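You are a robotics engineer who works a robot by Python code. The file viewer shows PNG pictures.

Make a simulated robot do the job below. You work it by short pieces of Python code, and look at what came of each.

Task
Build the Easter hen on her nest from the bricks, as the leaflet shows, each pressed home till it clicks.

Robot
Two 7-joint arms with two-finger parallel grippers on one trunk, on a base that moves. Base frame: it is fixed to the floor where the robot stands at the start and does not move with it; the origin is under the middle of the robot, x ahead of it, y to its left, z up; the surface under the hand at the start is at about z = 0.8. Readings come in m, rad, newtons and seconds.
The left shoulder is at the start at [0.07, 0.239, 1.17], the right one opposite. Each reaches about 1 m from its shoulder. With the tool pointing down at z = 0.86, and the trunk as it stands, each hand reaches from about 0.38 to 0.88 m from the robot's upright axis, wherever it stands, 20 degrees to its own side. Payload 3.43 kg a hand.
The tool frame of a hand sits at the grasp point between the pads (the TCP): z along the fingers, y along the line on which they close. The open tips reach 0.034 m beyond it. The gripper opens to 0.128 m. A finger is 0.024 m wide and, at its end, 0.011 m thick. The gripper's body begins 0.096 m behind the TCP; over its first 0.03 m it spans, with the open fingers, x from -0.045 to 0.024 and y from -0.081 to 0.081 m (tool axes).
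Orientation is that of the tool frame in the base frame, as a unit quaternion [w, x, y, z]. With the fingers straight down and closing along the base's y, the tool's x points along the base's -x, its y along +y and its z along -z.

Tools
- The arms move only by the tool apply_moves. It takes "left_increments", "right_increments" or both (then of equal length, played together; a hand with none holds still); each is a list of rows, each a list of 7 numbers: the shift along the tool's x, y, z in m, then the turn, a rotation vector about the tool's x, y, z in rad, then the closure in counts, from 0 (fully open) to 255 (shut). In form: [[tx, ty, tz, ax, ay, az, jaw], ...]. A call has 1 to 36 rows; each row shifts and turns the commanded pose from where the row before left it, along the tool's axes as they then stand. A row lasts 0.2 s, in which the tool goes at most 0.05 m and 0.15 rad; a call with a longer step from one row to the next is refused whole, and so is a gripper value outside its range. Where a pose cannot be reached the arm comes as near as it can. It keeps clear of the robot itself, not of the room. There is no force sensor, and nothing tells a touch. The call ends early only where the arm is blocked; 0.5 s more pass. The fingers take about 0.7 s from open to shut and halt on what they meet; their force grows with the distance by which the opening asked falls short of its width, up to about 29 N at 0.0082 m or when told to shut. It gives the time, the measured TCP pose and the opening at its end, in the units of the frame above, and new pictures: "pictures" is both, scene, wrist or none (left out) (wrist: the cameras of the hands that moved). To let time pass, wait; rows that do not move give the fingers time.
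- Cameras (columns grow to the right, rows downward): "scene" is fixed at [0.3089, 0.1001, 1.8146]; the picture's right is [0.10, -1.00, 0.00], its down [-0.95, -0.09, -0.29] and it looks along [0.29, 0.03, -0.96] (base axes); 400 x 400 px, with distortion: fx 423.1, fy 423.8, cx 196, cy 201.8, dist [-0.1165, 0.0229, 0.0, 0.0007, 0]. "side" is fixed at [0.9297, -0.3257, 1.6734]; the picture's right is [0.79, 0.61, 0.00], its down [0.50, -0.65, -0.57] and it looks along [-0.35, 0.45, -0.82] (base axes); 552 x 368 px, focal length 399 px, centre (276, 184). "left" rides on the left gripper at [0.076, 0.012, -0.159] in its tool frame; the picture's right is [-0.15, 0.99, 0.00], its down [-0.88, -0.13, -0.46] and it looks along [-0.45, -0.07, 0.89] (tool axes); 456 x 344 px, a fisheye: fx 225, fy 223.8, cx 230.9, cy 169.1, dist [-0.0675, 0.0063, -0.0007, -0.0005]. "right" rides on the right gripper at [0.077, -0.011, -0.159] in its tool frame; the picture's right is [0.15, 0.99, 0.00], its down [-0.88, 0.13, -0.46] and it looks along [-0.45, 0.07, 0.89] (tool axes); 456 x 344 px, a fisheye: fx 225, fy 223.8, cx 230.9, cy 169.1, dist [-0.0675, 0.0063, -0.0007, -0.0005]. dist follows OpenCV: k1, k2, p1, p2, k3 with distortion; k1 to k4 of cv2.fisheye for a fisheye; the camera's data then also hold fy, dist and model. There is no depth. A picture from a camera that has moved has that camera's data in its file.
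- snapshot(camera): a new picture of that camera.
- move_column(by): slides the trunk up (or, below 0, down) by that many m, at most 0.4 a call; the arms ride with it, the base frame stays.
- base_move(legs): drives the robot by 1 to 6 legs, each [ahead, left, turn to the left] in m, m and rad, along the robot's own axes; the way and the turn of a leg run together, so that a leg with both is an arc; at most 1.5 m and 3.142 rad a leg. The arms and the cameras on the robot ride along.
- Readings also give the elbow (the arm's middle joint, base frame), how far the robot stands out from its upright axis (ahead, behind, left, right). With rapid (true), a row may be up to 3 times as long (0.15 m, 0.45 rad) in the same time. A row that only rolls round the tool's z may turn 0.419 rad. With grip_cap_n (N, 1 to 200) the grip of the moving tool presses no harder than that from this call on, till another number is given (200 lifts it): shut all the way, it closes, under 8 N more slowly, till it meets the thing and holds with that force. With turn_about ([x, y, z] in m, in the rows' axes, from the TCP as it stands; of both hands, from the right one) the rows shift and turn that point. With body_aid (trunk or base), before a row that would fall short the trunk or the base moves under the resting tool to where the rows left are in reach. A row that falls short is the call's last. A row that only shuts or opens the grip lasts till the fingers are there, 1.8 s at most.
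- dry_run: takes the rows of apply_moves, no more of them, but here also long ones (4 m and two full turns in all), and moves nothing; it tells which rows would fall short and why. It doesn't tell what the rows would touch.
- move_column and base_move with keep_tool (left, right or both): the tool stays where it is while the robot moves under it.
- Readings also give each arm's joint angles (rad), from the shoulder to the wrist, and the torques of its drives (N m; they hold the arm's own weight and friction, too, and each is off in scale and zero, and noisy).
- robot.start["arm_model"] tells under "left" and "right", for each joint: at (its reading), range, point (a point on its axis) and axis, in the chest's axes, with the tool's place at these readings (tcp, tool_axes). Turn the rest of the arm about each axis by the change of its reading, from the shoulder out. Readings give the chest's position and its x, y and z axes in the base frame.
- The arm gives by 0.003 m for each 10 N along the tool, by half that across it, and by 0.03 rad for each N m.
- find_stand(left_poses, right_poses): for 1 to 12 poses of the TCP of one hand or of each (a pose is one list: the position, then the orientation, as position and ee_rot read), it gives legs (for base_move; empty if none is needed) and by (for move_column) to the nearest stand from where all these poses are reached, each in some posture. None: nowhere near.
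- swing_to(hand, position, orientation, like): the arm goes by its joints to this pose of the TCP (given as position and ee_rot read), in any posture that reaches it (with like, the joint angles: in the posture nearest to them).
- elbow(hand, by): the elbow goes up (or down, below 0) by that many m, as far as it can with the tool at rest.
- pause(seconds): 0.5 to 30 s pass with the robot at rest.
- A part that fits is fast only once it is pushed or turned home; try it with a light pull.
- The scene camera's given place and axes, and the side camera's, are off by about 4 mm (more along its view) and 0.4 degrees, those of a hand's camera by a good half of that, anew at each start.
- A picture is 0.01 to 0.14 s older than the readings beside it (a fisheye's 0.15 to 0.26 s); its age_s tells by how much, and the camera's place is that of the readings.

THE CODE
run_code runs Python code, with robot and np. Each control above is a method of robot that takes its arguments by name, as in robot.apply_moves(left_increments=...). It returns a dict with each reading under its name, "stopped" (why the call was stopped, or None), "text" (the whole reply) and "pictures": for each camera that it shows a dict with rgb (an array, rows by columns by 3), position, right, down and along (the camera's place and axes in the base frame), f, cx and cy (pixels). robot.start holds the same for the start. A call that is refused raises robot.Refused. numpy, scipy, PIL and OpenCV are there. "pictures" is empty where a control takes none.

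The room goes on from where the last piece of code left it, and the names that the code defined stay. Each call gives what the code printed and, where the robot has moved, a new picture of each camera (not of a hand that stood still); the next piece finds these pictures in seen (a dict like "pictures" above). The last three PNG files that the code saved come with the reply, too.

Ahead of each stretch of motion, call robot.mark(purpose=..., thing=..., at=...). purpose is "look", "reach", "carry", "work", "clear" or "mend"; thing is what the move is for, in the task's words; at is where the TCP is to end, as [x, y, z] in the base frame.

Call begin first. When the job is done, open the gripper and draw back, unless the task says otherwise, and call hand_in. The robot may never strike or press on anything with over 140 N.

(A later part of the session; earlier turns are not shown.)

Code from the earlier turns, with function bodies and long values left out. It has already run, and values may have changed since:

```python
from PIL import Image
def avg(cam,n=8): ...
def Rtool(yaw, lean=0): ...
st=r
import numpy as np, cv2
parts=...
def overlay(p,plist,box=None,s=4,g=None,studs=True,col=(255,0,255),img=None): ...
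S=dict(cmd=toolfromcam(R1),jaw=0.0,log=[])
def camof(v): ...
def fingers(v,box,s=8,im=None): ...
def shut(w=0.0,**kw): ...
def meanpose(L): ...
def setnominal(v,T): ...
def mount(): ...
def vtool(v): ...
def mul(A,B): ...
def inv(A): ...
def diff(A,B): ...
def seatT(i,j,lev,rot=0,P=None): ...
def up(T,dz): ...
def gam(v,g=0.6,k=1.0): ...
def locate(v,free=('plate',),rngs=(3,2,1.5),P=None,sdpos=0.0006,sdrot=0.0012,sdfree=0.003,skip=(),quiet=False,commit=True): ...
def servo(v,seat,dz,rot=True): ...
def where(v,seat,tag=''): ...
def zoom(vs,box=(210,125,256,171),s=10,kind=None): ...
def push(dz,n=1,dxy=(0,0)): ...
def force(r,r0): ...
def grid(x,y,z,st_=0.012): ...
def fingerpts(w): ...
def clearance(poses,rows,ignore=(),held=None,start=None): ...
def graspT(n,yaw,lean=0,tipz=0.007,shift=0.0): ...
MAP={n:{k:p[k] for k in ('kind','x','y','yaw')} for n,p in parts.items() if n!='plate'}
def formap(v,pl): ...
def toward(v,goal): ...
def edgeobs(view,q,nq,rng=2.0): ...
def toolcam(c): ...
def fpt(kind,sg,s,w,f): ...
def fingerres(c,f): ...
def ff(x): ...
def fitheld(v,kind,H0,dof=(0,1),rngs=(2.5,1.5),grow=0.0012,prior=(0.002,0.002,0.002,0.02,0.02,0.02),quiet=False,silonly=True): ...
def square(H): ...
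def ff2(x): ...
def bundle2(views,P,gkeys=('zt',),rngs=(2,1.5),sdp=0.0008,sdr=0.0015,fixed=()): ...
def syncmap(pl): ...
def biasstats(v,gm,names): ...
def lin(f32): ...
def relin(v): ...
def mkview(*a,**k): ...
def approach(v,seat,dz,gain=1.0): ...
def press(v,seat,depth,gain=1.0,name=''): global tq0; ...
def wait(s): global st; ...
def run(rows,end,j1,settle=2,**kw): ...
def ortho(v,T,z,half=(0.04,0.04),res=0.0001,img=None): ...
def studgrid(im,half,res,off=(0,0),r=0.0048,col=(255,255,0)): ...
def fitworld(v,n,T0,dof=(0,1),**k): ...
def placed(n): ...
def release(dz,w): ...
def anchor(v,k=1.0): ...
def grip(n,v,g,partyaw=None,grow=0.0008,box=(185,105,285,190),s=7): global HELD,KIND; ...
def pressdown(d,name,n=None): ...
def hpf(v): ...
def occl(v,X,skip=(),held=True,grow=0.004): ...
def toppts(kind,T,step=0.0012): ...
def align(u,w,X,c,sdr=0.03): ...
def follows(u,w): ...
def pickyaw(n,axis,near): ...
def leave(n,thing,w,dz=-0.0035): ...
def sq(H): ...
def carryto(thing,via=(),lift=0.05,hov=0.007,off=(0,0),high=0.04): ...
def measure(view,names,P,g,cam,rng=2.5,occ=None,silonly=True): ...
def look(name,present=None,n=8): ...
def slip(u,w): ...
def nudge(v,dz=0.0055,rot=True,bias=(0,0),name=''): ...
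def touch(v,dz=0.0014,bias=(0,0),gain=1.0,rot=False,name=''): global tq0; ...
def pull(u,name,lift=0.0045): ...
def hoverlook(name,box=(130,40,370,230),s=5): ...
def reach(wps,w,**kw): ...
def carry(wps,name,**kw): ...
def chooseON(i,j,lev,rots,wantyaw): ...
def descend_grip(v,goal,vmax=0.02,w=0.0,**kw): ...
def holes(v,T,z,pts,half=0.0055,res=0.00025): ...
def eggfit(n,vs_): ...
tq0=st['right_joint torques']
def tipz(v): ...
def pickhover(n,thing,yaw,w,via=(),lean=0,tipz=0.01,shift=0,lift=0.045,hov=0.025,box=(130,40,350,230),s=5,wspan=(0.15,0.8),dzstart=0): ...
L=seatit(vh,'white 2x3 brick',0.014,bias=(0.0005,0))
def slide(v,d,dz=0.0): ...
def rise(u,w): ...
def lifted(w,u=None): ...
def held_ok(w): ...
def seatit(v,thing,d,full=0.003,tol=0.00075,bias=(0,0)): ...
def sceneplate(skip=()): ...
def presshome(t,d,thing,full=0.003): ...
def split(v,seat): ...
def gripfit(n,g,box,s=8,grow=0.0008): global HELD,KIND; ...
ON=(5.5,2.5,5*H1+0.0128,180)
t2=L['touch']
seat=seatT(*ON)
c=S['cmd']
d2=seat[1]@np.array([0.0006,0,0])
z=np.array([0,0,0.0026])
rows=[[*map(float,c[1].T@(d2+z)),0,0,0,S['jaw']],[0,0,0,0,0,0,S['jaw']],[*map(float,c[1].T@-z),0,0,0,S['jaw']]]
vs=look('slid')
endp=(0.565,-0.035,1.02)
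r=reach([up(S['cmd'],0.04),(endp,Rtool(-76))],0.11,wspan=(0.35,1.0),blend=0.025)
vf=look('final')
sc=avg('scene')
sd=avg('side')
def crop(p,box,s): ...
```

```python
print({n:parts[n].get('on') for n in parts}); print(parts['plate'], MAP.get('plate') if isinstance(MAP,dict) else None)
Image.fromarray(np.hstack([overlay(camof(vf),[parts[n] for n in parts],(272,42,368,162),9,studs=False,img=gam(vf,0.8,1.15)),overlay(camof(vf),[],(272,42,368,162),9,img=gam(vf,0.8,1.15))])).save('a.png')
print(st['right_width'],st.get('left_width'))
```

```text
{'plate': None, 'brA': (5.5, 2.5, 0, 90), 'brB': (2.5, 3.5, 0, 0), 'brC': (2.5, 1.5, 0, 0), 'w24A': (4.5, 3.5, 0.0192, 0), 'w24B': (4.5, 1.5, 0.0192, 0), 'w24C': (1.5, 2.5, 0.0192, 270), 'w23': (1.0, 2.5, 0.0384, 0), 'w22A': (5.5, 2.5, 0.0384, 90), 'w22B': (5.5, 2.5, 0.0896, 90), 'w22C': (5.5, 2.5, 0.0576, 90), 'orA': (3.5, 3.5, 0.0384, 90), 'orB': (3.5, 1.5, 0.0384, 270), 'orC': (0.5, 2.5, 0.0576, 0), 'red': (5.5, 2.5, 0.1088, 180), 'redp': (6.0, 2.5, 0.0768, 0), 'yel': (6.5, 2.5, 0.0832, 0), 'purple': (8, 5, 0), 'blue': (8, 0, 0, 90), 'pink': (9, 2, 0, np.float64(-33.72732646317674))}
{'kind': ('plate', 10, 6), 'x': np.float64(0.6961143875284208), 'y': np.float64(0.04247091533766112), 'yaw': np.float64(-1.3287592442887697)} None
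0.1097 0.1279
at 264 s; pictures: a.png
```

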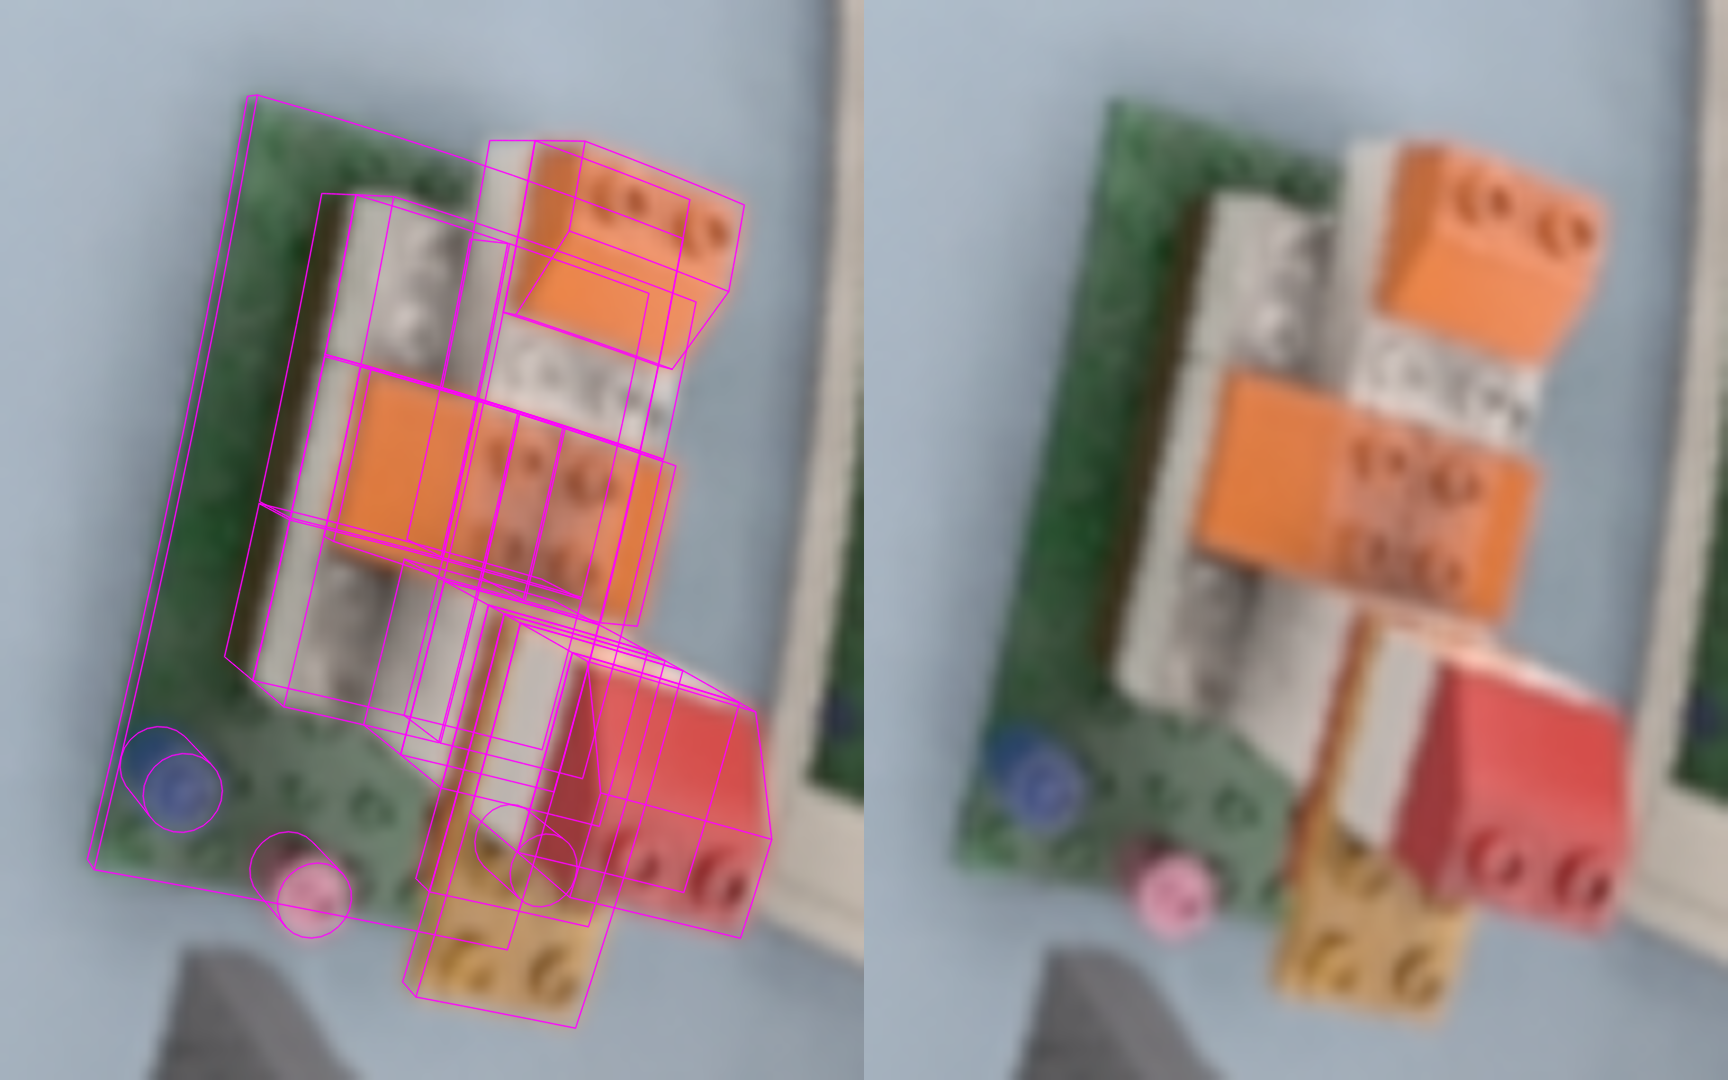

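Request:
hand_in()

```text
Handed in.
```

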